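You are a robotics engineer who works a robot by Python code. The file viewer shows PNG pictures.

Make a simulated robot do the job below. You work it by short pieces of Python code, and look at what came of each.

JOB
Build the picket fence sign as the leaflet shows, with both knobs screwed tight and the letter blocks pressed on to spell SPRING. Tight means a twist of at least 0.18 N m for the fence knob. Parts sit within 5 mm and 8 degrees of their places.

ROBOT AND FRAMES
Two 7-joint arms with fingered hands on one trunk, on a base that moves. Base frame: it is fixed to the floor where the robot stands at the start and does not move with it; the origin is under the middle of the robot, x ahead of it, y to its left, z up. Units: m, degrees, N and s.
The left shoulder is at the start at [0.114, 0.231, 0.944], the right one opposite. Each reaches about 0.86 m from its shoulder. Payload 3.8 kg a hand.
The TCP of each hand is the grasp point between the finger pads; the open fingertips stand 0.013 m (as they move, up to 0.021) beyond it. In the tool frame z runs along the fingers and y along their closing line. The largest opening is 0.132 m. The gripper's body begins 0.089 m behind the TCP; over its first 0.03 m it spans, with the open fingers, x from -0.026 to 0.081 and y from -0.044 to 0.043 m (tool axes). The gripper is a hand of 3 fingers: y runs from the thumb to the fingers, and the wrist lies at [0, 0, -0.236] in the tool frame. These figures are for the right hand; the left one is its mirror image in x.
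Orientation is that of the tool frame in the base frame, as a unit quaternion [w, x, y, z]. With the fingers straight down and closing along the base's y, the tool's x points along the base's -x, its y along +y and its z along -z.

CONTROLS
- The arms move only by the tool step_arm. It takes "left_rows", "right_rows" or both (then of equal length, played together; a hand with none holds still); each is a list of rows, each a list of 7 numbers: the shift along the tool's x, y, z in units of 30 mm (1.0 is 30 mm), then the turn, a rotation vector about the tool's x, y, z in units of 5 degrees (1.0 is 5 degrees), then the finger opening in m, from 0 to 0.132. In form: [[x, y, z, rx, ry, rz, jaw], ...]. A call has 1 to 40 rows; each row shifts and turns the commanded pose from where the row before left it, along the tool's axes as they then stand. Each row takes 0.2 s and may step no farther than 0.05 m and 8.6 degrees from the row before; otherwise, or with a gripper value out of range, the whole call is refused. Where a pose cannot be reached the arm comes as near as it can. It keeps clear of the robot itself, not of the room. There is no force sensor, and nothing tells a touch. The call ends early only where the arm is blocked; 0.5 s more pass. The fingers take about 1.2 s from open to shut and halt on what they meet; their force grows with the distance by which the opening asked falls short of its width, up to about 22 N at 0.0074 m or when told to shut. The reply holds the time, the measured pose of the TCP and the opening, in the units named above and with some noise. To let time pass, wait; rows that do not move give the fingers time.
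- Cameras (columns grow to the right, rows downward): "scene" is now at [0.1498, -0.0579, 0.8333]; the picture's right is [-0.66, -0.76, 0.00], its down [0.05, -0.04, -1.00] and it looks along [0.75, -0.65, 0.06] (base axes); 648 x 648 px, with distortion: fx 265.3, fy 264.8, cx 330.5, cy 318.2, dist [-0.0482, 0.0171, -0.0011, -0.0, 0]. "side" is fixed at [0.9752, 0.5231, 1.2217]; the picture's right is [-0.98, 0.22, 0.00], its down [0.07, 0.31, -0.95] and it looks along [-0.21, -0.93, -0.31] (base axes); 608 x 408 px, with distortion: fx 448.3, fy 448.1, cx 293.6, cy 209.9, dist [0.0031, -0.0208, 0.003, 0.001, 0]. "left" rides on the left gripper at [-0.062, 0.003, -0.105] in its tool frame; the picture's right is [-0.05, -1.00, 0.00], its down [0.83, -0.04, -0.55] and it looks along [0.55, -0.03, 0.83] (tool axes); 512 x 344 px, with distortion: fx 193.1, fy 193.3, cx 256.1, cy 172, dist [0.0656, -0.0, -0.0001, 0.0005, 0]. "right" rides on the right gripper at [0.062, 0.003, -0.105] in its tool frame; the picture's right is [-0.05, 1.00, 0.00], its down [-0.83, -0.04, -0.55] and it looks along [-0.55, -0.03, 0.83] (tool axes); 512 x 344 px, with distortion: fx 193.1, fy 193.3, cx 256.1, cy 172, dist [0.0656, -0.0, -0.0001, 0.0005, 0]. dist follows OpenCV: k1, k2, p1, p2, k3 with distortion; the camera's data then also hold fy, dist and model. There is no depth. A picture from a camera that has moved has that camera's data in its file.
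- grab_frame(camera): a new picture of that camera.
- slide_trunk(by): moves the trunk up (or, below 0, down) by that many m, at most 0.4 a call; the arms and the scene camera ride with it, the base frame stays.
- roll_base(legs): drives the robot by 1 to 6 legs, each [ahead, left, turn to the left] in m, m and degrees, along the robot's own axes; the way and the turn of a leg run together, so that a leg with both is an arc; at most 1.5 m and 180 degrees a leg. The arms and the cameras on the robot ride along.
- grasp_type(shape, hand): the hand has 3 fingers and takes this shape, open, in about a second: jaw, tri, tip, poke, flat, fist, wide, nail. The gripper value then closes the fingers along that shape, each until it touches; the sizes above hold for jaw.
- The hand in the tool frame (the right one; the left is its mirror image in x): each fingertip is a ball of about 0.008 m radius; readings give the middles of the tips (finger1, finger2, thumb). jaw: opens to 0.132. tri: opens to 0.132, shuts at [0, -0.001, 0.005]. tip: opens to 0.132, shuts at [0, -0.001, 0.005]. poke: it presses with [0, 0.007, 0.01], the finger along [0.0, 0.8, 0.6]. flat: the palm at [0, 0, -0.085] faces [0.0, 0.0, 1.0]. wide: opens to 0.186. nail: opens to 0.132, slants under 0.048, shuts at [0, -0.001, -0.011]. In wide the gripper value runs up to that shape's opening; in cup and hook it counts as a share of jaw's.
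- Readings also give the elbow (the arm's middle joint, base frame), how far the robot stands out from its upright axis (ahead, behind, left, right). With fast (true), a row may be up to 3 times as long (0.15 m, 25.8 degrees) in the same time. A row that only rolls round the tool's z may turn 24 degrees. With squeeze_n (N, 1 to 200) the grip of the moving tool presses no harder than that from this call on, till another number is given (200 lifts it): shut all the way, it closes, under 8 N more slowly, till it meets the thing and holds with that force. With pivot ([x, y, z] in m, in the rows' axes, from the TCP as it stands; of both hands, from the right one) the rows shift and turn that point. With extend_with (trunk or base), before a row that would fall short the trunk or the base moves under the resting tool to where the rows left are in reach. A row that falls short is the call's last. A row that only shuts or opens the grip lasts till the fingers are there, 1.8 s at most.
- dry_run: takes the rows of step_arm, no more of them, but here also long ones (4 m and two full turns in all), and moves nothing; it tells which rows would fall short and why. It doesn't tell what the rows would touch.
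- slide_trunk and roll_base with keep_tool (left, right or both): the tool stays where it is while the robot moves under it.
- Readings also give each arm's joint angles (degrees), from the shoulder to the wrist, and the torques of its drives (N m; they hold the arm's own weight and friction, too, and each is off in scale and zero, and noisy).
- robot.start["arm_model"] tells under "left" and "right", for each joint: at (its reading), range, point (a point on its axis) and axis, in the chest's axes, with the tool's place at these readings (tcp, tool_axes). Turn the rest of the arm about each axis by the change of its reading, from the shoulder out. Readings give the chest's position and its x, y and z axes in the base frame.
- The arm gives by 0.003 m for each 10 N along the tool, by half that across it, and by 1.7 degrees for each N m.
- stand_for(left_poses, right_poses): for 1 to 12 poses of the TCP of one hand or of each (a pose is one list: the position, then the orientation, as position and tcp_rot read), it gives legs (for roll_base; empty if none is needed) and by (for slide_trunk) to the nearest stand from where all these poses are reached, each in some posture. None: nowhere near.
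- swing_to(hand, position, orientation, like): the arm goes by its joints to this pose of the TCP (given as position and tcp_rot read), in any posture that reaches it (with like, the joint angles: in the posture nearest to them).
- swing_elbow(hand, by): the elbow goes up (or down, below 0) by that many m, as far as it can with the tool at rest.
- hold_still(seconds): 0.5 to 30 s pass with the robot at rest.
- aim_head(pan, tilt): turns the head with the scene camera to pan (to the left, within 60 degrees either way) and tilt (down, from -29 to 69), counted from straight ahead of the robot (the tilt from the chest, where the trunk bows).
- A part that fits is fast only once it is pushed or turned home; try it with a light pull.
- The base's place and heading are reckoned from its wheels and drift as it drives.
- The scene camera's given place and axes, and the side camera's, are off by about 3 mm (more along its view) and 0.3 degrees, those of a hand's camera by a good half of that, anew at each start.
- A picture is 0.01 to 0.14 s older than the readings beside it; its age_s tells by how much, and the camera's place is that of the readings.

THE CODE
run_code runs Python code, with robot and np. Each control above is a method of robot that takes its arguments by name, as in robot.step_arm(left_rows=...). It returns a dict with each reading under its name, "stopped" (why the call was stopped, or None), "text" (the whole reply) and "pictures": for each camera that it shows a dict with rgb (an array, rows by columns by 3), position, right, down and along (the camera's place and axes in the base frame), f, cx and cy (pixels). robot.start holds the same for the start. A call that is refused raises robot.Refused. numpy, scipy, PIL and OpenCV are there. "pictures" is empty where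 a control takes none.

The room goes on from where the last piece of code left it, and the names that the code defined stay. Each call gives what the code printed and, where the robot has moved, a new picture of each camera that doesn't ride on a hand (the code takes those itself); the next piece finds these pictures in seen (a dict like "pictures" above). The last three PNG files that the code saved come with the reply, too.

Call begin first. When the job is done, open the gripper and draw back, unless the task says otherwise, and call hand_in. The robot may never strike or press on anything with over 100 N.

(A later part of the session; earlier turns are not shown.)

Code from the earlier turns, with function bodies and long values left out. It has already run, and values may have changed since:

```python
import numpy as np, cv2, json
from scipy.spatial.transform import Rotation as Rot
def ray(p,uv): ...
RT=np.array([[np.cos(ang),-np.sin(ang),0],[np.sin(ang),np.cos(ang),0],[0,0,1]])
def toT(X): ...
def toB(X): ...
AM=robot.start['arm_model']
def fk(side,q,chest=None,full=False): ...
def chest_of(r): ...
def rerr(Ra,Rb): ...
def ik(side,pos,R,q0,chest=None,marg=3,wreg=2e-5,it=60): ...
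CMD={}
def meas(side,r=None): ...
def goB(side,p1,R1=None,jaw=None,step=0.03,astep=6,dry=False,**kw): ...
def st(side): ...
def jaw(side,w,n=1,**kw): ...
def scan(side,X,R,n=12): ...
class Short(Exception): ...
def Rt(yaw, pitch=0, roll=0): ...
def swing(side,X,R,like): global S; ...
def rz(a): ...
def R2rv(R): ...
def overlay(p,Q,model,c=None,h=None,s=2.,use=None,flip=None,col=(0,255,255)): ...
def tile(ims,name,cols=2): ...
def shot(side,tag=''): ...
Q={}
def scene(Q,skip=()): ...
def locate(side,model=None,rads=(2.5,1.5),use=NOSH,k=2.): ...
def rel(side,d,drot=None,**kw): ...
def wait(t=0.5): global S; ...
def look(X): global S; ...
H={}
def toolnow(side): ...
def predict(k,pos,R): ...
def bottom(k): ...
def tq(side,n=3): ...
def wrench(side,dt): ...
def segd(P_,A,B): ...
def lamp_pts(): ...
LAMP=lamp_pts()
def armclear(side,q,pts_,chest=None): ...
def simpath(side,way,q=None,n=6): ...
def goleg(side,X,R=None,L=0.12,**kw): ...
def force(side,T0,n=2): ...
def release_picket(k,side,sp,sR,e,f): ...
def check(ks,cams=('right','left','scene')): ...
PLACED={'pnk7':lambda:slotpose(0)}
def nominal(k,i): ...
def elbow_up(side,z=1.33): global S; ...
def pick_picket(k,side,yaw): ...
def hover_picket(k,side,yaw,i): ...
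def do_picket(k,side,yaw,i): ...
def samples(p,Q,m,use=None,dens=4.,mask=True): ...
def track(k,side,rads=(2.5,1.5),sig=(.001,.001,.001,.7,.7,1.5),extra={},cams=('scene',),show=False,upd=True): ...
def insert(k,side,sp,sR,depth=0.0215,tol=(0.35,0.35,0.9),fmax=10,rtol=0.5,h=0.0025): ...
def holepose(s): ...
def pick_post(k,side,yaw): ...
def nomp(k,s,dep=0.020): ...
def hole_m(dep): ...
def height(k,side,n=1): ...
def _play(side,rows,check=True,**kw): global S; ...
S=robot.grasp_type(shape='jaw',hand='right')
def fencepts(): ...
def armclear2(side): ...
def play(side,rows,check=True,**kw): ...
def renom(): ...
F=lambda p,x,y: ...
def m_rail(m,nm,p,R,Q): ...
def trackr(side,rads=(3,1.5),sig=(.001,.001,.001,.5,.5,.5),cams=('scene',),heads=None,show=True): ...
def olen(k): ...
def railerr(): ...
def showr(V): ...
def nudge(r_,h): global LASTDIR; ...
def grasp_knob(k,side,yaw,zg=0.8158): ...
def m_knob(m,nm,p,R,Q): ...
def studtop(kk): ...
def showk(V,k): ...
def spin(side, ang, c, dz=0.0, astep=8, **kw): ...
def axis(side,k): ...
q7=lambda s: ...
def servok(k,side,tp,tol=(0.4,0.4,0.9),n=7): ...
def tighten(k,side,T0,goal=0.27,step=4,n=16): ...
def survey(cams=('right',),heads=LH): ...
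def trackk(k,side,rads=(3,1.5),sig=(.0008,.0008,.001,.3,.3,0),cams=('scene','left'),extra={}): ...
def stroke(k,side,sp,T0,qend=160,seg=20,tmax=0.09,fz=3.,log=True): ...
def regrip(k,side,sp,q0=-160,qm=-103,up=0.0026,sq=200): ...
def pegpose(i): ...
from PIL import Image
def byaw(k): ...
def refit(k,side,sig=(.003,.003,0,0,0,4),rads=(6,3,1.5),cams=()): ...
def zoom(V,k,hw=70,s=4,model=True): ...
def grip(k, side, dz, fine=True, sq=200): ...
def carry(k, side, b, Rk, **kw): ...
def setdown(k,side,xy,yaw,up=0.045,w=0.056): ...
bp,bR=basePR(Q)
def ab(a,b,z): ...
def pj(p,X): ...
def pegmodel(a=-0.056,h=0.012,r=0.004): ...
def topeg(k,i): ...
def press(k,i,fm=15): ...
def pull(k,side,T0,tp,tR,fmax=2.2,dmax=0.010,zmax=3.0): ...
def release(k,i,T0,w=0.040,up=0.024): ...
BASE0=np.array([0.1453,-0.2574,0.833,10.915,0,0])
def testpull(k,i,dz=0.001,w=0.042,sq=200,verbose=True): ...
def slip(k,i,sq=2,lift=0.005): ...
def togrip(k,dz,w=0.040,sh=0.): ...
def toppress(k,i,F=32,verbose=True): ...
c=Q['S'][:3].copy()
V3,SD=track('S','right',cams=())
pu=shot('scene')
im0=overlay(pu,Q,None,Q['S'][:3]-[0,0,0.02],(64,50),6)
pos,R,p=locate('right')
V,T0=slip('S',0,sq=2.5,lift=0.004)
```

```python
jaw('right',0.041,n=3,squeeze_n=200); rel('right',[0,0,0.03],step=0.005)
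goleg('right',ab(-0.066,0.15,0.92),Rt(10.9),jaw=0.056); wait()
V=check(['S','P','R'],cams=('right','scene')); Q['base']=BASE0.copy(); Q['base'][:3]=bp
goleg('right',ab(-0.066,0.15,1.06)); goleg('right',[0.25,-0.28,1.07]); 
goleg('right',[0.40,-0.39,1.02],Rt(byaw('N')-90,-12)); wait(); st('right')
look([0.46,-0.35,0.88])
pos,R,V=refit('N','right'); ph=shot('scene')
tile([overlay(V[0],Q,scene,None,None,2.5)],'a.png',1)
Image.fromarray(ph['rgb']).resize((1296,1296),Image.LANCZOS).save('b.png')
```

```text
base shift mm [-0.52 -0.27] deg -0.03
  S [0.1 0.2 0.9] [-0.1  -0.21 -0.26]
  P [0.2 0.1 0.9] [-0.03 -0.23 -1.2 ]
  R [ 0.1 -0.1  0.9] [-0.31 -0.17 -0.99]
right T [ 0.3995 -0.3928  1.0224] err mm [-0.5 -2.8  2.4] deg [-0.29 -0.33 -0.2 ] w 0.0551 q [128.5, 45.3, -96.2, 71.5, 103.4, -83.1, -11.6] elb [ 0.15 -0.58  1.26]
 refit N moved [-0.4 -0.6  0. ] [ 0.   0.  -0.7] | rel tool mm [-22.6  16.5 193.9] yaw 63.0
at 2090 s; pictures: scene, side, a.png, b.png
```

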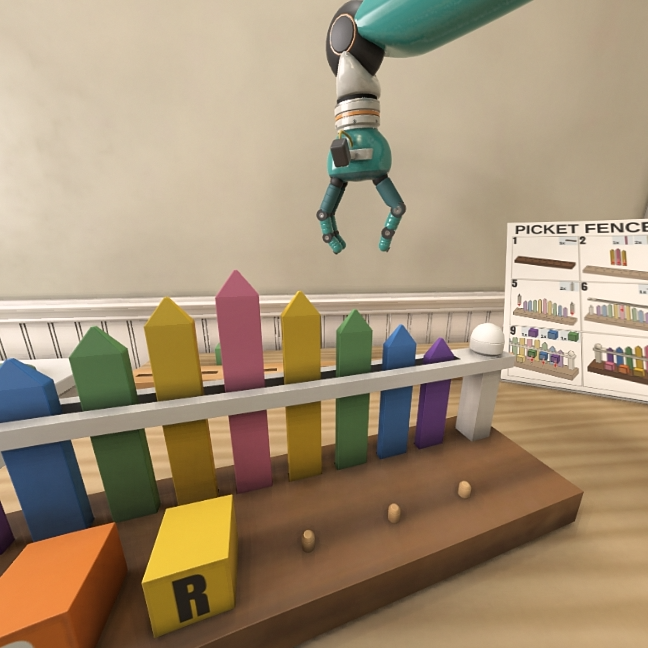

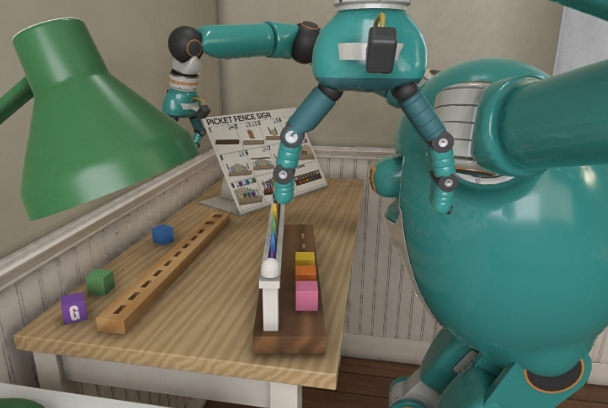

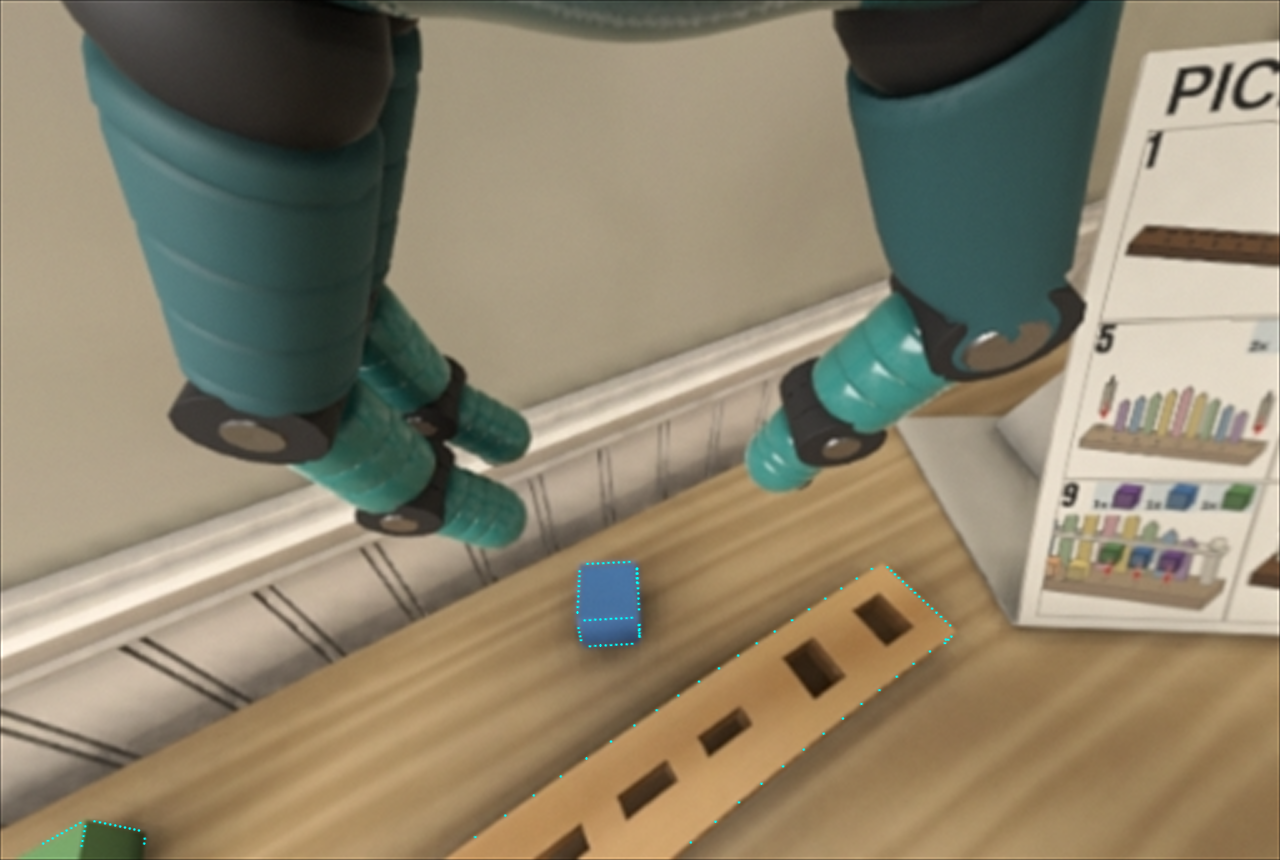

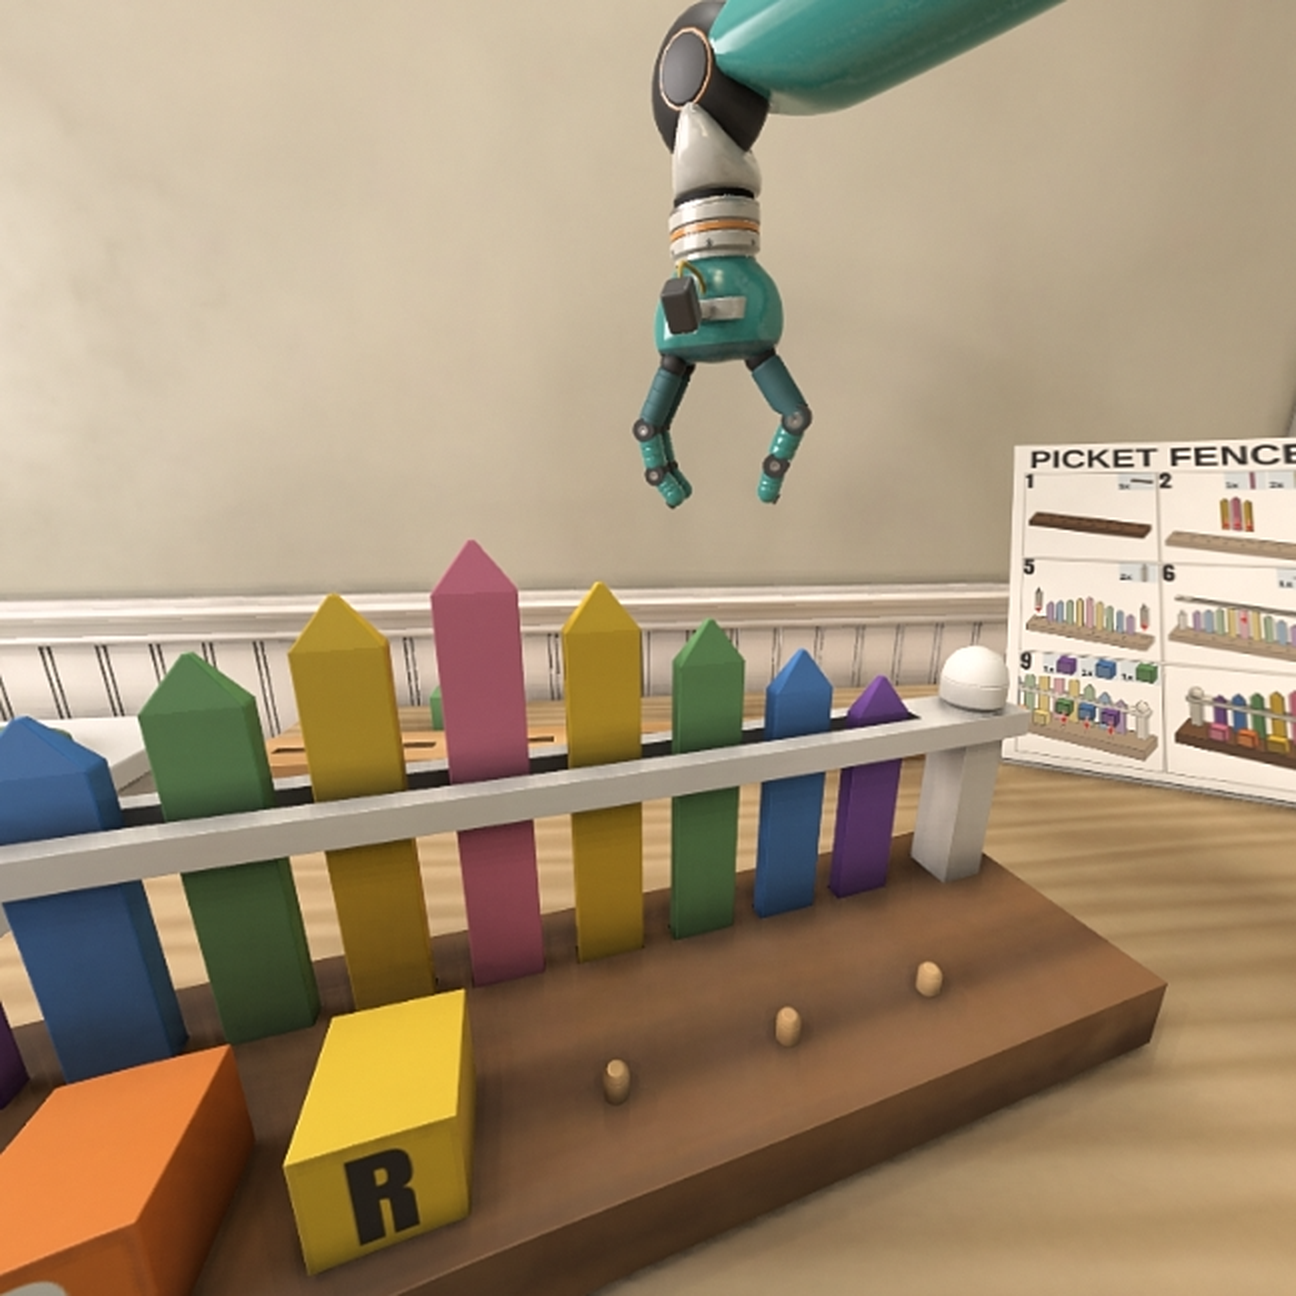

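```python
p=V[0]
def rayT(p,uv): o,d=ray(p,uv); return toT(o),RT.T@d
def unfl(u,s=2.5): return np.array([512,344])-(np.array(u)+0.5)/s-0.5
for u in [(0,828),(500,583),(745,465)]:
    o,d=rayT(p,unfl(u)); print('table edge',(o+d*(0.801-o[2])/d[2]).round(3))
def line2(uh,us):
    o1,d1=rayT(p,unfl(uh)); o2,d2=rayT(ph,(np.array(us)+0.5)/2-0.5)
    t=np.linalg.solve(np.array([[d1[0],-d2[0]],[d1[2],-d2[2]]]),(o2-o1)[[0,2]]); return (o1+d1*t[0]).round(3)
print('top',line2((250,508),(250,598)),'low',line2((250,588),(250,638)))
c=Q['N'][:3]
for pit in (-8,-12,-15):
    q,a,b=ik('right',toB(c-[0,0,0.008]),Rt(byaw('N')-90,pit),S['right_joint angles']); print(pit,q.round(0),round(a,4), 'fence clr',[toT(x).round(2) for x in fk('right',q,chest_of(S),True)[2][[3,5]]])
```

```text
table edge [ 0.523 -0.115  0.801]
table edge [ 0.522 -0.35   0.801]
table edge [ 0.523 -0.566  0.801]
top [ 0.547 -0.262  0.918] low [ 0.535 -0.243  0.878]
-8 [108.  29. -98.  40. 102. -71. -28.] 0.0 fence clr [array([ 0.17, -0.52,  1.13]), array([ 0.43, -0.39,  1.06])]
-12 [ 109.   31. -100.   48.   98.  -68.  -22.] 0.0 fence clr [array([ 0.17, -0.54,  1.14]), array([ 0.42, -0.38,  1.06])]
-15 [ 110.   33. -101.   53.   95.  -66.  -17.] 0.0 fence clr [array([ 0.17, -0.54,  1.14]), array([ 0.41, -0.38,  1.06])]
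at 2090 s; pictures: none, as the robot has not moved
```

```python
goleg('right',[c[0]-0.012,c[1]+0.005,0.93],Rt(byaw('N')-90,-12),step=0.02); goleg('right',[c[0]-0.004,c[1]+0.002,0.88],step=0.015); wait(); st('right')
V2=grip('N','right',0.008,fine=False)
rel('right',[-0.003,0,0.025],step=0.008); wait(); V3,SD=track('N','right',cams=()); print(H['N'][0].round(4), R2rv(H['N'][1]@np.diag([-1,1,-1])).round(2),Q['N'].round(4))
tile([overlay(V3[0],Q,scene,None,None,2)],'a.png',1)
```

```text
right T [ 0.459  -0.4062  0.8814] err mm [-0.4 -1.1  1.4] deg [-0.37 -0.11  0.15] w 0.0551 q [113.0, 33.9, -98.4, 51.4, 98.7, -72.1, -21.0] elb [ 0.17 -0.55  1.17]
 refit N moved [0.8 1.  0. ] [0. 0. 0.] | rel tool mm [ 5.3  2.2 44.8] yaw 63.0
 refit N moved [-0.2 -0.5  0. ] [ 0.   0.  -0.1] | rel tool mm [ 3.3 -0.6 16.1] yaw 62.9
 F before grip [-1.3 -0.   0.3]
 width 0.0311
 refit N moved [ 0.3  0.2 -0.1] [1.  1.3 1.9] | rel tool mm [-2.   0.1 -9.2] yaw 64.9
[-0.002   0.0002 -0.0091] [-10.27  11.09 -91.22] [ 0.4627 -0.4057  0.8629  0.8433  1.5478 64.6915]
at 2101 s; pictures: scene, side, a.png
```

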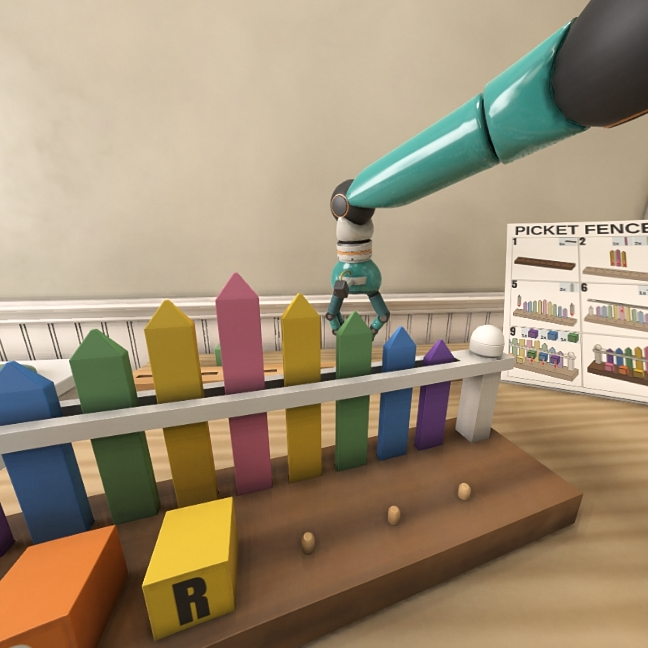

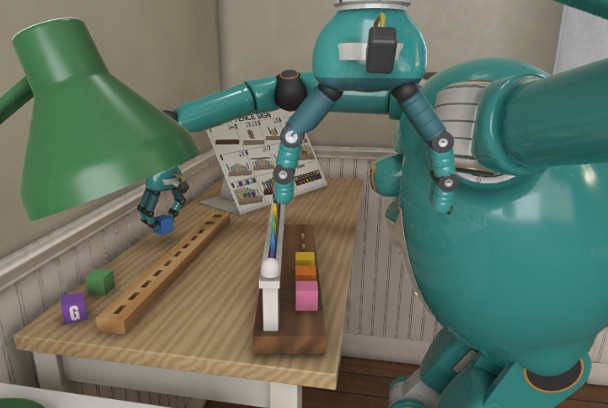

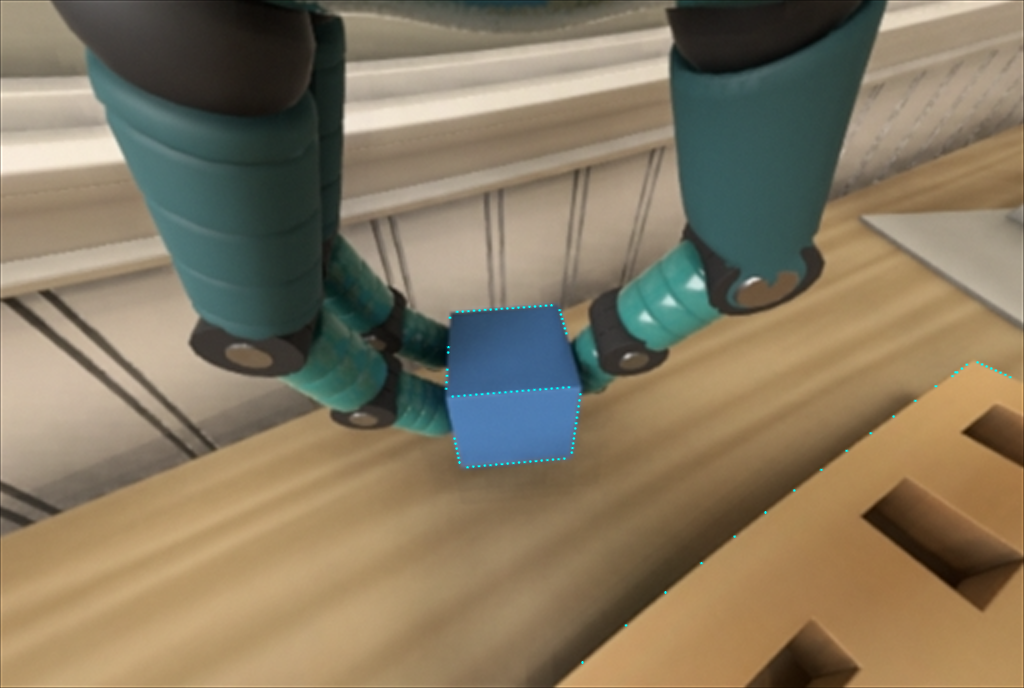

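```python
goleg('right',[0.445,-0.41,0.92],step=0.02); goleg('right',[0.35,-0.47,0.925]); goleg('right',[0.275,-0.56,0.925])
carry('N','right',[0.18,-0.625,0.87],rz(65)); st('right'); look([0.18,-0.62,0.85])
V=setdown('N','right',(0.18,-0.625),65); print(Q['N'])
goleg('right',[0.18,-0.625,0.95]); goleg('right',[0.18,-0.62,1.0],Rt(65),astep=8); wait()
pos,R,V=refit('N','right',cams=('scene',))
tile([overlay(V[0],Q,scene,None,None,2)],'a.png',1)
st('right'); st('left')
for k_,yw in (('G',129.7),('I',182.8),('I',92.8)):
    for pit in (0,):
        print(k_,yw); scan('left',Q[k_][:3]-[0,0,0.008],Rt(yw,pit),n=6)
```

```text
right T [ 0.1811 -0.627   0.8968] err mm [ 1.  -1.9  0.8] deg [-0.09 -0.25  0.27] w 0.031 q [117.8, 100.8, -108.4, 135.2, 78.2, -67.3, -1.7] elb [-0.05 -0.82  1.23]
 over [ 0.4 -1.7  8.3] [-0.6 -0.1  0. ]
 down 2 [ 1.3  1.8 -2.5]
 refit N moved [-0.3 -0.8  0. ] [ 0.   0.  -0.3] | rel tool mm [ 8.8 -1.1 33.9] yaw 64.7
[ 0.1806 -0.627   0.8369  0.      0.     64.6811]
 refit N moved [ 0.2 -0.2  0. ] [0.  0.  0.5] | rel tool mm [  5.9  -1.9 162.8] yaw 65.2
right T [ 0.1815 -0.6211  1.0001] err mm [ 1.5 -1.1  0.1] deg [-0.41 -0.24 -0.18] w 0.0548 q [125.4, 99.9, -97.2, 120.9, 107.9, -85.6, -109.4] elb [-0.05 -0.81  1.25]
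left T [-0.0298  0.1488  1.111 ] err mm [ 0.2 -1.2  1. ] deg [ 0.1  -0.06  0.32] w 0.1177 q [115.2, 140.4, -63.0, 130.4, -53.9, 110.8, 27.7] elb [-0.29  0.23  1.22]
G 129.7
  19 [ 103.    9.   93.   21.  -76.  -86. -150.] [ 0.16 -0.08  1.1 ]
  18 [  94.   24.  -29.   20. -134.   91.   48.] [ 0.16 -0.04  1.08]
   6 [ 110.   13.  141.   20. -123.  -77. -149.] [ 0.16 -0.08  1.12]
   5 [ 105.   21. -142.    7.  -22.   80.   42.] [ 0.16 -0.06  1.09]
I 182.8
I 92.8
at 2122 s; pictures: scene, side, a.png
```

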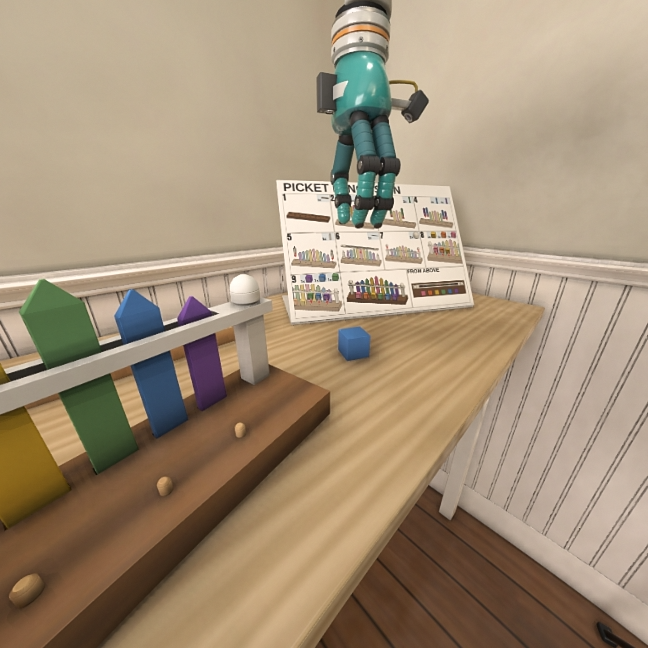

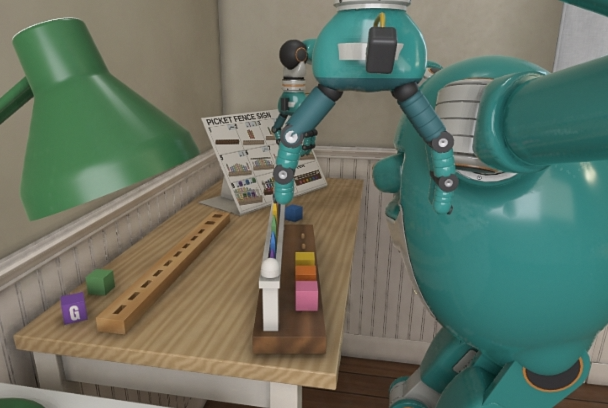

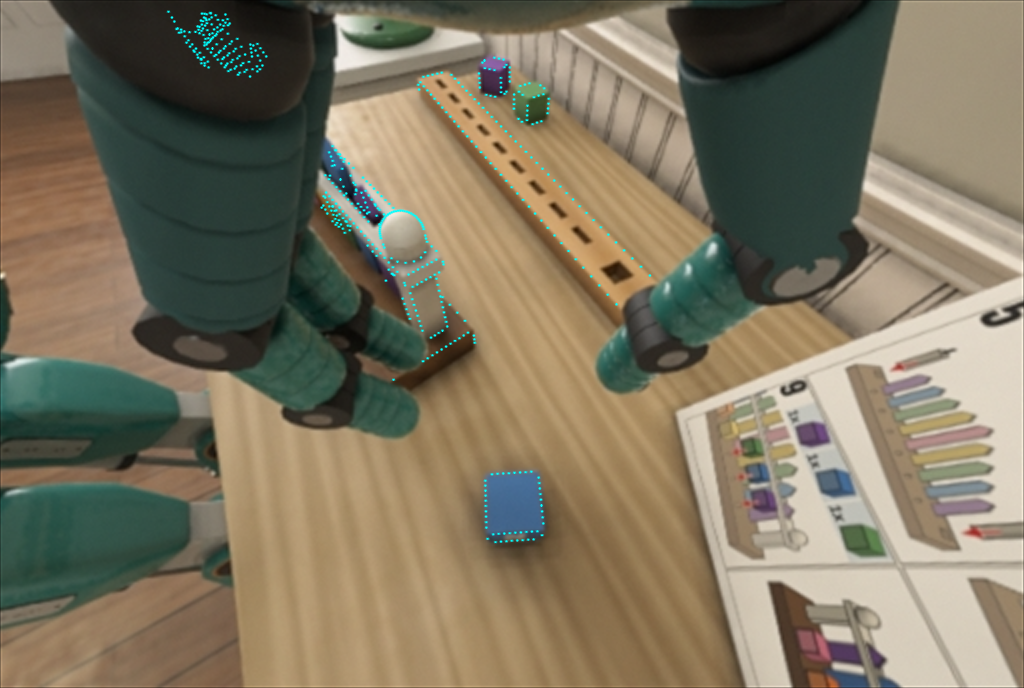

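```python
print(LAMP)
cg=Q['G'][:3].copy()
way=[([-0.01,0.05,1.11],Rt(100)),([0.04,-0.04,1.10],Rt(105)),([0.15,-0.09,1.09],Rt(110)),([0.30,-0.09,1.07],Rt(120,8)),([0.40,-0.07,1.0],Rt(129.7,15)),(cg-[0,0,0.008],Rt(129.7,15))]
for (c_,q_,a_),w_ in zip(simpath('left',way),way): print(np.round(w_[0],2),round(c_,3),q_.round(0),round(a_,4),toT(fk('left',q_,chest_of(S),True)[2][3]).round(2))
```

```text
[[0.0769 0.224  1.1596]
 [0.0812 0.1964 1.1579]
 [0.0938 0.1718 1.1535]
 [0.1133 0.1529 1.1471]
 [0.1377 0.1416 1.1392]
 [0.1643 0.1393 1.1308]
 [0.1902 0.1461 1.1227]
 [0.2126 0.1614 1.1159]
 [0.2291 0.1834 1.111 ]
 [0.2379 0.2099 1.1086]
 [0.238  0.2378 1.1089]
 [0.2295 0.2643 1.112 ]
 [0.2133 0.2864 1.1174]
 [0.191  0.3018 1.1247]
 [0.1652 0.3087 1.1329]
 [0.1386 0.3064 1.1413]
 [0.1141 0.2953 1.1489]
 [0.0944 0.2764 1.1548]
 [0.0815 0.2518 1.1586]
 [0.0769 0.2243 1.1596]
 [0.0873 0.2237 1.1759]
 [0.0913 0.1978 1.1742]
 [0.1032 0.1746 1.1701]
 [0.1216 0.1568 1.1641]
 [0.1445 0.1462 1.1567]
 [0.1695 0.144  1.1487]
 [0.1939 0.1505 1.1411]
 [0.215  0.1648 1.1347]
 [0.2305 0.1856 1.1301]
 [0.2388 0.2105 1.1278]
 [0.2389 0.2368 1.1282]
 [0.2309 0.2617 1.131 ]
 [0.2156 0.2825 1.1362]
 [0.1947 0.2969 1.143 ]
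 [0.1704 0.3034 1.1508]
 [0.1454 0.3013 1.1586]
 [0.1223 0.2908 1.1658]
 [0.1037 0.2731 1.1714]
 [0.0916 0.2499 1.1749]
 [0.0873 0.224  1.1759]
 [0.1139 0.2234 1.1935]
 [0.1169 0.2039 1.1923]
 [0.1258 0.1866 1.1892]
 [0.1396 0.1732 1.1847]
 [0.1568 0.1653 1.1791]
 [0.1755 0.1636 1.1732]
 [0.1938 0.1684 1.1675]
 [0.2096 0.1792 1.1626]
 [0.2213 0.1948 1.1592]
 [0.2275 0.2134 1.1575]
 [0.2276 0.2332 1.1577]
 [0.2216 0.2519 1.1599]
 [0.2101 0.2675 1.1637]
 [0.1944 0.2783 1.1689]
 [0.1762 0.2832 1.1747]
 [0.1574 0.2816 1.1806]
 [0.1401 0.2737 1.1859]
 [0.1262 0.2604 1.1902]
 [0.1171 0.2431 1.1928]
 [0.1139 0.2236 1.1935]
 [0.1423 0.223  1.2171]
 [0.1443 0.21   1.2163]
 [0.1502 0.1984 1.2142]
 [0.1594 0.1895 1.2112]
 [0.1709 0.1842 1.2075]
 [0.1834 0.1831 1.2035]
 [0.1956 0.1863 1.1997]
 [0.2061 0.1935 1.1965]
 [0.2139 0.2039 1.1942]
 [0.218  0.2163 1.1931]
 [0.2181 0.2295 1.1932]
 [0.2141 0.242  1.1947]
 [0.2065 0.2524 1.1972]
 [0.196  0.2596 1.2007]
 [0.1838 0.2628 1.2045]
 [0.1713 0.2618 1.2085]
 [0.1598 0.2565 1.212 ]
 [0.1505 0.2476 1.2148]
 [0.1445 0.2361 1.2166]
 [0.1423 0.2231 1.2171]
 [0.1565 0.2226 1.2387]
 [0.1581 0.2119 1.238 ]
 [0.163  0.2024 1.2363]
 [0.1706 0.195  1.2338]
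 [0.18   0.1907 1.2307]
 [0.1904 0.1898 1.2275]
 [0.2004 0.1924 1.2243]
 [0.2091 0.1983 1.2217]
 [0.2155 0.2069 1.2198]
 [0.2189 0.2172 1.2188]
 [0.219  0.228  1.219 ]
 [0.2157 0.2383 1.2202]
 [0.2094 0.2469 1.2223]
 [0.2007 0.2528 1.2251]
 [0.1907 0.2555 1.2283]
 [0.1804 0.2546 1.2316]
 [0.1709 0.2503 1.2345]
 [0.1632 0.243  1.2368]
 [0.1582 0.2334 1.2383]
 [0.1565 0.2227 1.2387]
 [0.1668 0.2223 1.2614]
 [0.1683 0.2126 1.2608]
 [0.1727 0.2039 1.2593]
 [0.1796 0.1972 1.257 ]
 [0.1882 0.1932 1.2542]
 [0.1976 0.1924 1.2513]
 [0.2068 0.1948 1.2484]
 [0.2147 0.2002 1.246 ]
 [0.2205 0.208  1.2443]
 [0.2236 0.2173 1.2434]
 [0.2236 0.2272 1.2435]
 [0.2206 0.2365 1.2446]
 [0.2149 0.2443 1.2466]
 [0.2071 0.2497 1.2491]
 [0.198  0.2522 1.252 ]
 [0.1886 0.2514 1.255 ]
 [0.1799 0.2475 1.2577]
 [0.173  0.2408 1.2598]
 [0.1684 0.2321 1.2611]
 [0.1668 0.2224 1.2614]
 [0.21   0.222  1.21  ]
 [0.366  0.214  0.85  ]
 [0.2276 0.2209 1.1976]
 [0.3695 0.2136 0.8704]
 [0.2453 0.2197 1.1853]
 [0.3729 0.2132 0.8907]
 [0.2629 0.2186 1.1729]
 [0.3764 0.2128 0.9111]
 [0.2805 0.2175 1.1605]
 [0.3798 0.2124 0.9315]
 [0.2982 0.2163 1.1482]
 [0.3833 0.212  0.9518]
 [0.3158 0.2152 1.1358]
 [0.3867 0.2115 0.9722]
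 [0.3335 0.214  1.1235]
 [0.3902 0.2111 0.9925]
 [0.3511 0.2129 1.1111]
 [0.3936 0.2107 1.0129]
 [0.3687 0.2118 1.0987]
 [0.3971 0.2103 1.0333]
 [0.3864 0.2106 1.0864]
 [0.4005 0.2099 1.0536]
 [0.404  0.2095 1.074 ]
 [0.404  0.2095 1.074 ]]
[-0.01  0.05  1.11] 0.08 [112. 125. -51. 139. -44. 105.  58.] 0.0 [-0.21  0.25  1.25]
[ 0.04 -0.04  1.1 ] 0.097 [112.  97. -47. 138. -48. 102.  90.] 0.0 [-0.05  0.23  1.25]
[ 0.15 -0.09  1.09] 0.016 [112.  76. -56. 120. -63. 105.  94.] 0.0 [0.05 0.18 1.24]
[ 0.3  -0.09  1.07] -0.011 [108.  67. -60.  93. -77.  99.  82.] 0.0 [0.09 0.14 1.21]
[ 0.4  -0.07  1.  ] -0.03 [101.  61. -62.  75. -84.  86.  76.] 0.0 [0.11 0.13 1.17]
[ 0.46 -0.06  0.83] -0.032 [ 91.  46. -66.  51. -89.  71.  61.] 0.0 [0.13 0.07 1.09]
at 2122 s; pictures: none, as the robot has not moved
```

```python
def lc(): return armclear('left',S['left_joint angles'],LAMP)
look([0.25,-0.08,0.92])
goleg('left',[-0.01,0.05,1.09],Rt(100),jaw=0.056,L=0.06); print(lc())
goleg('left',[0.05,-0.04,1.04],Rt(105),L=0.06); print(lc()); st('left')
S=robot.swing_elbow(hand='left',by=0.2); print(lc()); st('left')
way=[([0.15,-0.09,1.02],Rt(110)),([0.30,-0.10,1.0],Rt(120,8)),([0.40,-0.08,0.96],Rt(129.7,15)),(cg-[0,0,0.008],Rt(129.7,15))]
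for (c_,q_,a_),w_ in zip(simpath('left',way),way): print(np.round(w_[0],2),round(c_,3),q_.round(0),round(a_,4),toT(fk('left',q_,chest_of(S),True)[2][3]).round(2))
```

```text
0.11665270184802874
0.07633510910591257
left T [ 0.0519 -0.0408  1.0398] err mm [ 1.9 -0.8 -0.2] deg [-0.26 -0.    0.19] w 0.0561 q [100.2, 96.6, -46.4, 143.2, -57.2, 95.6, 89.7] elb [-0.05  0.24  1.23]
0.08648818254236951
left T [ 0.0523 -0.0406  1.0394] err mm [ 2.3 -0.6 -0.6] deg [-0.05 -0.1   0.03] w 0.0561 q [111.2, 98.3, -59.0, 143.7, -57.3, 93.0, 88.0] elb [-0.06  0.24  1.24]
[ 0.15 -0.09  1.02] 0.008 [110.  79. -65. 127. -70.  94.  94.] 0.0 [0.04 0.19 1.22]
[ 0.3 -0.1  1. ] -0.025 [106.  68. -69.  98. -79.  88.  84.] 0.0 [0.09 0.15 1.2 ]
[ 0.4  -0.08  0.96] -0.034 [102.  61. -69.  77. -83.  79.  77.] 0.0 [0.11 0.13 1.17]
[ 0.46 -0.06  0.83] -0.033 [ 93.  47. -72.  52. -85.  69.  61.] 0.0 [0.13 0.08 1.1 ]
at 2128 s; pictures: scene, side
```

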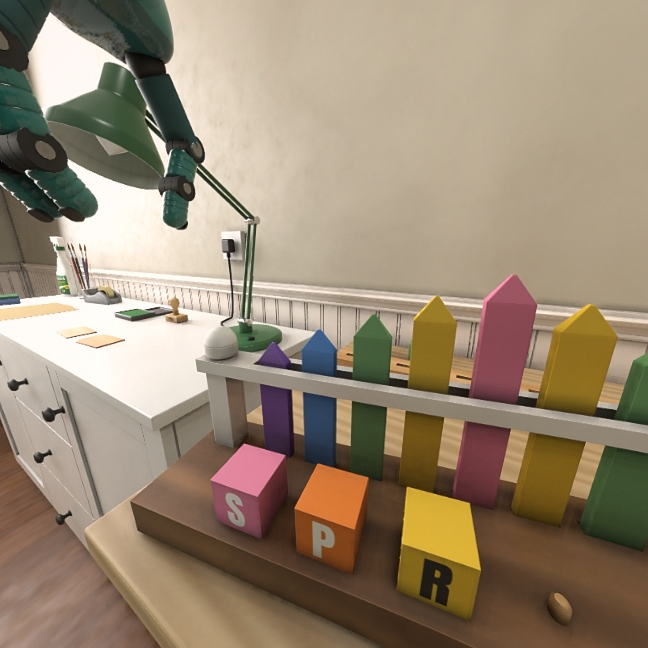

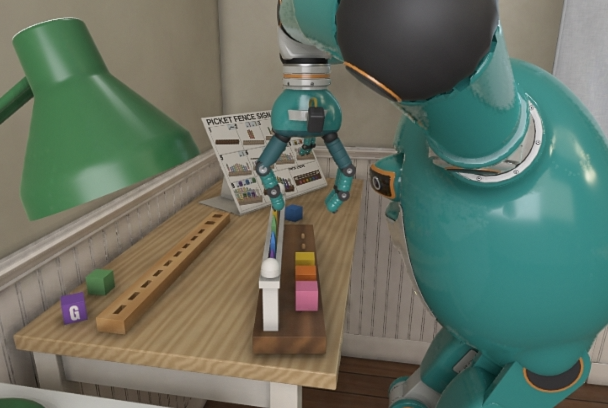

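```python
from scipy.optimize import least_squares
def swivel(side,X,R,q0,angs=range(0,100,10)):
    ch=chest_of(S); rg=np.array(AM[side]['range']); out=[]
    q,_,_=ik(side,toB(X),R,q0); p,_,pts,_=fk(side,q,ch,True); sh,w,e=pts[1],pts[5],pts[3]
    n=(w-sh)/np.linalg.norm(w-sh); c=sh+n*((e-sh)@n); r=np.linalg.norm(e-c); up=np.array([0,0,1.])-n*n[2]; up/=np.linalg.norm(up); lf=np.cross(up,n)
    for a in angs:
        et=c+r*(np.cos(np.radians(a))*lf+np.sin(np.radians(a))*up)
        def res(q):
            p,Rq,pts,_=fk(side,q,ch,True); return np.r_[(p-toB(X))*10,2*rerr(R,Rq),pts[3]-et]
        s=least_squares(res,np.clip(q,rg[:,0]+1.1,rg[:,1]-1.1),bounds=(rg[:,0]+1,rg[:,1]-1)); q=s.x
        print('   ',a,q.round(0),'res %.3f'%np.linalg.norm(s.fun),'elb',toT(fk(side,q,ch,True)[2][3]).round(2),'clr %.3f'%armclear(side,q,LAMP))
q0=np.array(S['left_joint angles'])
for X,R in [([0.08,-0.12,1.03],Rt(110)),([0.15,-0.14,1.03],Rt(110)),([0.30,-0.12,1.0],Rt(120,8)),(cg-[0,0,0.008],Rt(129.7,15))]:
    print(X); swivel('left',np.array(X),R,q0,range(10,100,20))
```

```text
[0.08, -0.12, 1.03]
    10 [121.  79. -71. 138. -62.  89. 107.] res 0.000 elb [0.04 0.18 1.26] clr 0.039
    30 [ 155.   78. -111.  138.  -58.   72.   97.] res 0.003 elb [-0.01  0.16  1.34] clr 0.135
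    50 [ 169.   73. -128.  138.  -53.   64.   91.] res 0.047 elb [-0.03  0.13  1.38] clr 0.180
    70 [ 169.   73. -128.  138.  -53.   64.   91.] res 0.141 elb [-0.03  0.13  1.38] clr 0.182
    90 [ 169.   72. -129.  137.  -53.   64.   91.] res 0.231 elb [-0.03  0.13  1.39] clr 0.183
[0.15, -0.14, 1.03]
    10 [120.  71. -75. 124. -67.  90.  99.] res 0.000 elb [0.07 0.15 1.25] clr 0.030
    30 [ 147.   71. -107.  124.  -60.   74.   91.] res 0.002 elb [0.03 0.13 1.33] clr 0.112
    50 [ 167.   62. -134.  124.  -48.   59.   79.] res 0.006 elb [-0.    0.08  1.4 ] clr 0.193
    70 [ 169.   60. -137.  123.  -45.   58.   77.] res 0.080 elb [-0.01  0.07  1.41] clr 0.203
    90 [ 169.   59. -137.  123.  -45.   58.   77.] res 0.166 elb [-0.01  0.06  1.41] clr 0.205
[0.3, -0.12, 1.0]
    10 [115.  67. -80.  98. -74.  82.  85.] res 0.000 elb [0.09 0.14 1.23] clr 0.005
    30 [ 135.   65. -110.   97.  -61.   68.   79.] res 0.002 elb [0.07 0.11 1.3 ] clr 0.075
    50 [ 151.   58. -135.   97.  -44.   55.   68.] res 0.004 elb [0.06 0.07 1.35] clr 0.133
    70 [ 157.   51. -146.   97.  -32.   50.   60.] res 0.035 elb [0.05 0.03 1.38] clr 0.164
    90 [ 157.   51. -146.   96.  -32.   50.   60.] res 0.108 elb [0.05 0.03 1.38] clr 0.166
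[ 0.4565 -0.0608  0.8289]
    10 [ 97.  48. -81.  52. -78.  65.  61.] res 0.000 elb [0.14 0.07 1.11] clr 0.007
    30 [ 106.   48. -103.   52.  -59.   57.   57.] res 0.001 elb [0.14 0.06 1.15] clr 0.015
    50 [ 114.   44. -125.   52.  -37.   50.   49.] res 0.001 elb [0.15 0.04 1.18] clr 0.044
    70 [ 120.   38. -146.   51.  -12.   47.   38.] res 0.002 elb [0.15 0.01 1.2 ] clr 0.081
    90 [ 120.   38. -146.   51.  -12.   47.   38.] res 0.038 elb [0.15 0.01 1.2 ] clr 0.081
at 2128 s; pictures: none, as the robot has not moved
```

```python
def lgo(X,R=None,L=0.04,want=0.11,zmax=1.40,**kw):
    global S
    p0,R0=CMD['left']; p1=toB(X); R=R0 if R is None else R; n=max(1,int(np.ceil(np.linalg.norm(p1-p0)/L))); rv=rerr(R,R0); cs=[]
    for t in np.arange(1,n+1)/n:
        goB('left',p0+(p1-p0)*t,Rot.from_rotvec(rv*t).as_matrix()@R0,**kw); c0=lc()
        if c0<want:
            S=robot.swing_elbow(hand='left',by=0.05)
        cs.append((round(c0,3),round(lc(),3)))
        if lc()<0.05: print(cs); raise Short('lamp')
    print(cs); st('left')
lgo([0.04,-0.11,1.045],Rt(108),want=0.14,L=0.03)
lgo([0.15,-0.14,1.04],Rt(110),want=0.14,L=0.03)
lgo([0.30,-0.12,1.02],Rt(120,3),want=0.13)
lgo([0.41,-0.075,0.97],Rt(129.7,5),want=0.11); wait()
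look([0.45,-0.1,0.88])
pos,R,V=refit('G','left',sig=(.004,.004,0,0,0,6)); pos,R,V=refit('I','left')
tile([overlay(V[0],Q,scene,None,None,2.5)],'a.png',1)
```

```text
clearance 0.018
Traceback (most recent call last):
  File "code145", line 11, in <module>
    lgo([0.04,-0.11,1.045],Rt(108),want=0.14,L=0.03)
    ~~~^^^^^^^^^^^^^^^^^^^^^^^^^^^^^^^^^^^^^^^^^^^^^
  File "code145", line 5, in lgo
    goB('left',p0+(p1-p0)*t,Rot.from_rotvec(rv*t).as_matrix()@R0,**kw); c0=lc()
    ~~~^^^^^^^^^^^^^^^^^^^^^^^^^^^^^^^^^^^^^^^^^^^^^^^^^^^^^^^^^^^^^^^
  File "code8", line 36, in goB
    return play(side,rows,**kw)
  File "code63", line 16, in play
    if c<0.025: raise Short('near obstacle')
                ^^^^^^^^^^^^^^^^^^^^^^^^^^^^
Short: near obstacle
at 2130 s; pictures: scene, side
```

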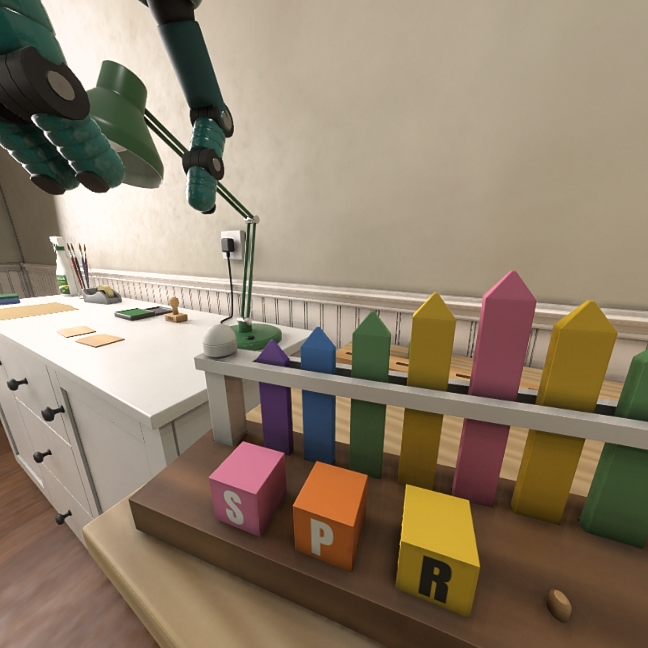

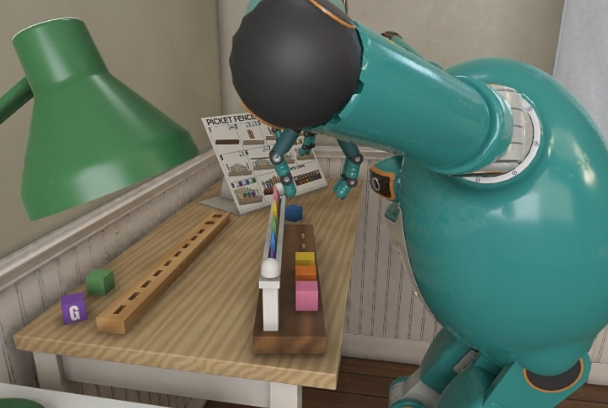

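```python
st('left'); print(lc(), toolnow('left')[0]); print(S['text'][-900:])
X,R=toolnow('left'); swivel('left',X,RT@R,np.array(S['left_joint angles']),range(-10,60,10))
```

```text
left T [ 0.0417 -0.0869  1.0434] err mm [-1.6 -0.3  0.1] deg [-0.05 -0.1   0.05] w 0.0561 q [104.0, 82.6, -43.7, 143.8, -55.9, 98.8, 107.2] elb [0.02 0.2  1.22]
0.01767043180076587 [ 0.0433 -0.0867  1.0433]
3.7, 143.8, -55.9, 98.8, 107.2]
left_joint torques: [10.62, 3.75, 4.55, -3.43, 0.14, -0.01, -0.04]
left_elbow: [0.8974, 0.2009, 1.2186]
right_position: [0.7268, -0.6229, 1.0005]
right_tcp_rot: [-0.001, -0.359, 0.933, -0.002]
right_gripper_width: 0.0548
right_shape: jaw
right_fingertips: [[0.0126, 0.0361, 0.0058], [-0.0114, 0.0351, 0.0052], [0.0001, -0.0375, 0.0036]]
right_joint angles: [132.4, 100.1, -103.8, 121.0, 108.5, -85.3, -109.6]
right_joint torques: [11.64, -1.81, 8.28, -2.05, 0.07, -0.11, 0.04]
right_elbow: [0.4445, -0.7076, 1.2479]
left joints allow a turn about the tool's z of: [290.0, -60.0]
trunk travel left (down, up): [-0.427, 0.055]
robot x, y, heading: [0.4858, -0.1627, -21.8]
stands out: [0.467, 0.28, 0.558, 0.6]
chest position: [0.5036, -0.1716, 1.1279]
chest axes: [[0.8723, -0.3485, -0.343], [0.371, 0.9286, 0.0], [0.3185, -0.1273, 0.9394]]
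head pan, tilt: [28.7, 15.0]
    -10 [ 93.  76. -30. 143. -56. 107. 112.] res 0.017 elb [0.04 0.19 1.18] clr -0.023
    0 [102.  82. -41. 143. -56. 100. 107.] res 0.035 elb [0.02 0.2  1.21] clr 0.011
    10 [114.  86. -56. 143. -55.  94. 103.] res 0.057 elb [0.   0.21 1.24] clr 0.045
    20 [ 160.   88. -112.  143.  -54.   79.   91.] res 0.066 elb [-0.05  0.19  1.33] clr 0.140
    30 [ 169.   87. -122.  143.  -53.   76.   89.] res 0.054 elb [-0.06  0.18  1.34] clr 0.156
    40 [ 169.   86. -122.  143.  -53.   75.   89.] res 0.076 elb [-0.06  0.18  1.34] clr 0.157
    50 [ 169.   86. -122.  143.  -53.   75.   89.] res 0.116 elb [-0.06  0.18  1.34] clr 0.158
at 2130 s; pictures: none, as the robot has not moved
```

```python
Xn=np.array([0.06,-0.11,1.07]); Rn=Rt(108)
qn,a_,b_=ik('left',toB(Xn),Rn,[160,80,-112,140,-54,76,91],marg=3); print(qn.round(0),a_)
q0=np.array(S['left_joint angles']); cl=[]
for t in np.linspace(0,1,9):
    q=q0+(qn-q0)*t; p,R_,pts,ax=fk('left',q,chest_of(S),True); cl.append(armclear('left',q,LAMP)); print('%.2f'%t,toT(p).round(3),toT(pts[3]).round(2),round(cl[-1],3))
if min(np.diff(cl))>-0.002 and cl[-1]>0.1:
    swing('left',Xn,Rn,qn); st('left'); print(lc())
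```

```text
[ 163.   83. -111.  138.  -50.   78.   93.] 2.2675348285929705e-06
0.00 [ 0.044 -0.088  1.044] [0.02 0.2  1.22] 0.018
0.12 [ 0.044 -0.095  1.047] [0.02 0.2  1.24] 0.03
0.25 [ 0.044 -0.101  1.049] [0.02 0.19 1.26] 0.044
0.38 [ 0.045 -0.105  1.052] [0.01 0.19 1.27] 0.061
0.50 [ 0.046 -0.108  1.055] [0.01 0.18 1.29] 0.08
0.62 [ 0.048 -0.11   1.058] [-0.    0.18  1.31] 0.098
0.75 [ 0.052 -0.111  1.061] [-0.01  0.17  1.32] 0.117
0.88 [ 0.055 -0.111  1.065] [-0.03  0.17  1.34] 0.135
1.00 [ 0.06 -0.11  1.07] [-0.04  0.17  1.35] 0.153
left T [ 0.0592 -0.1103  1.0705] err mm [-0.8 -0.3  0.5] deg [-0.07  0.41 -0.14] w 0.0561 q [157.2, 83.3, -104.5, 138.3, -51.0, 80.1, 93.9] elb [-0.03  0.17  1.34]
0.1407578185323556
at 2133 s; pictures: scene, side
```

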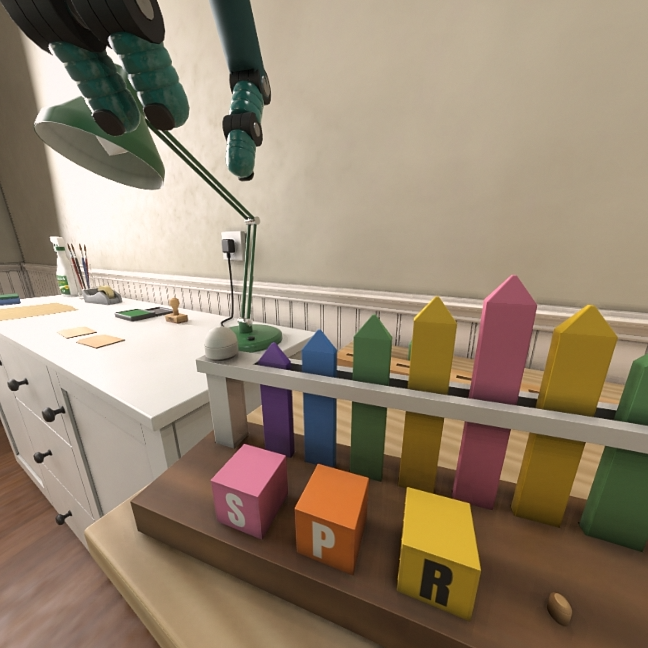

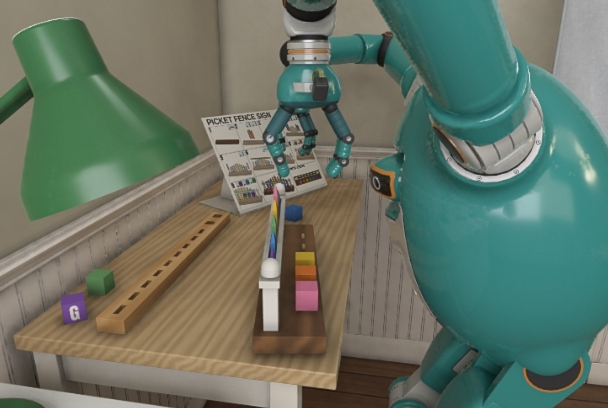

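```python
lgo([0.15,-0.14,1.06],Rt(110),want=0.14,L=0.03)
lgo([0.30,-0.12,1.03],Rt(120,3),want=0.13)
lgo([0.41,-0.075,0.97],Rt(129.7,5),want=0.11); wait()
look([0.45,-0.1,0.88])
pos,R,V=refit('G','left',sig=(.004,.004,0,0,0,6)); pos,R,V=refit('I','left')
tile([overlay(V[0],Q,scene,None,None,2.5)],'a.png',1)
```

```text
[(np.float64(0.132), np.float64(0.177)), (np.float64(0.167), np.float64(0.167)), (np.float64(0.152), np.float64(0.152)), (np.float64(0.138), np.float64(0.198))]
left T [ 0.1497 -0.1397  1.0609] err mm [-0.3  0.3  0.9] deg [ 0.1  -0.05 -0.19] w 0.0561 q [169.0, 64.0, -131.5, 121.2, -45.5, 65.3, 78.2] elb [-0.02  0.09  1.4 ]
[(np.float64(0.163), np.float64(0.163)), (np.float64(0.128), np.float64(0.183)), (np.float64(0.154), np.float64(0.154)), (np.float64(0.122), np.float64(0.188))]
left T [ 0.2995 -0.1206  1.0302] err mm [-0.5 -0.6  0.2] deg [-0.02 -0.16 -0.05] w 0.0561 q [158.8, 48.1, -146.2, 91.7, -30.3, 58.6, 59.3] elb [0.05 0.02 1.39]
[(np.float64(0.161), np.float64(0.161)), (np.float64(0.13), np.float64(0.13)), (np.float64(0.106), np.float64(0.138)), (np.float64(0.113), np.float64(0.113))]
left T [ 0.4095 -0.0753  0.9697] err mm [-0.5 -0.3 -0.3] deg [ 0.06  0.22 -0.21] w 0.0561 q [134.9, 46.8, -132.7, 62.6, -37.9, 66.1, 59.4] elb [0.12 0.03 1.29]
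 refit G moved [0.5 0.7 0. ] [ 0.   0.  -1.4] | rel tool mm [  6.5 -46.6 133.7] yaw -51.7
 refit I moved [0.5 0.4 0. ] [0.  0.  0.4] | rel tool mm [ 86.1   5.2 140.7] yaw -176.8
at 2150 s; pictures: scene, side, a.png
```

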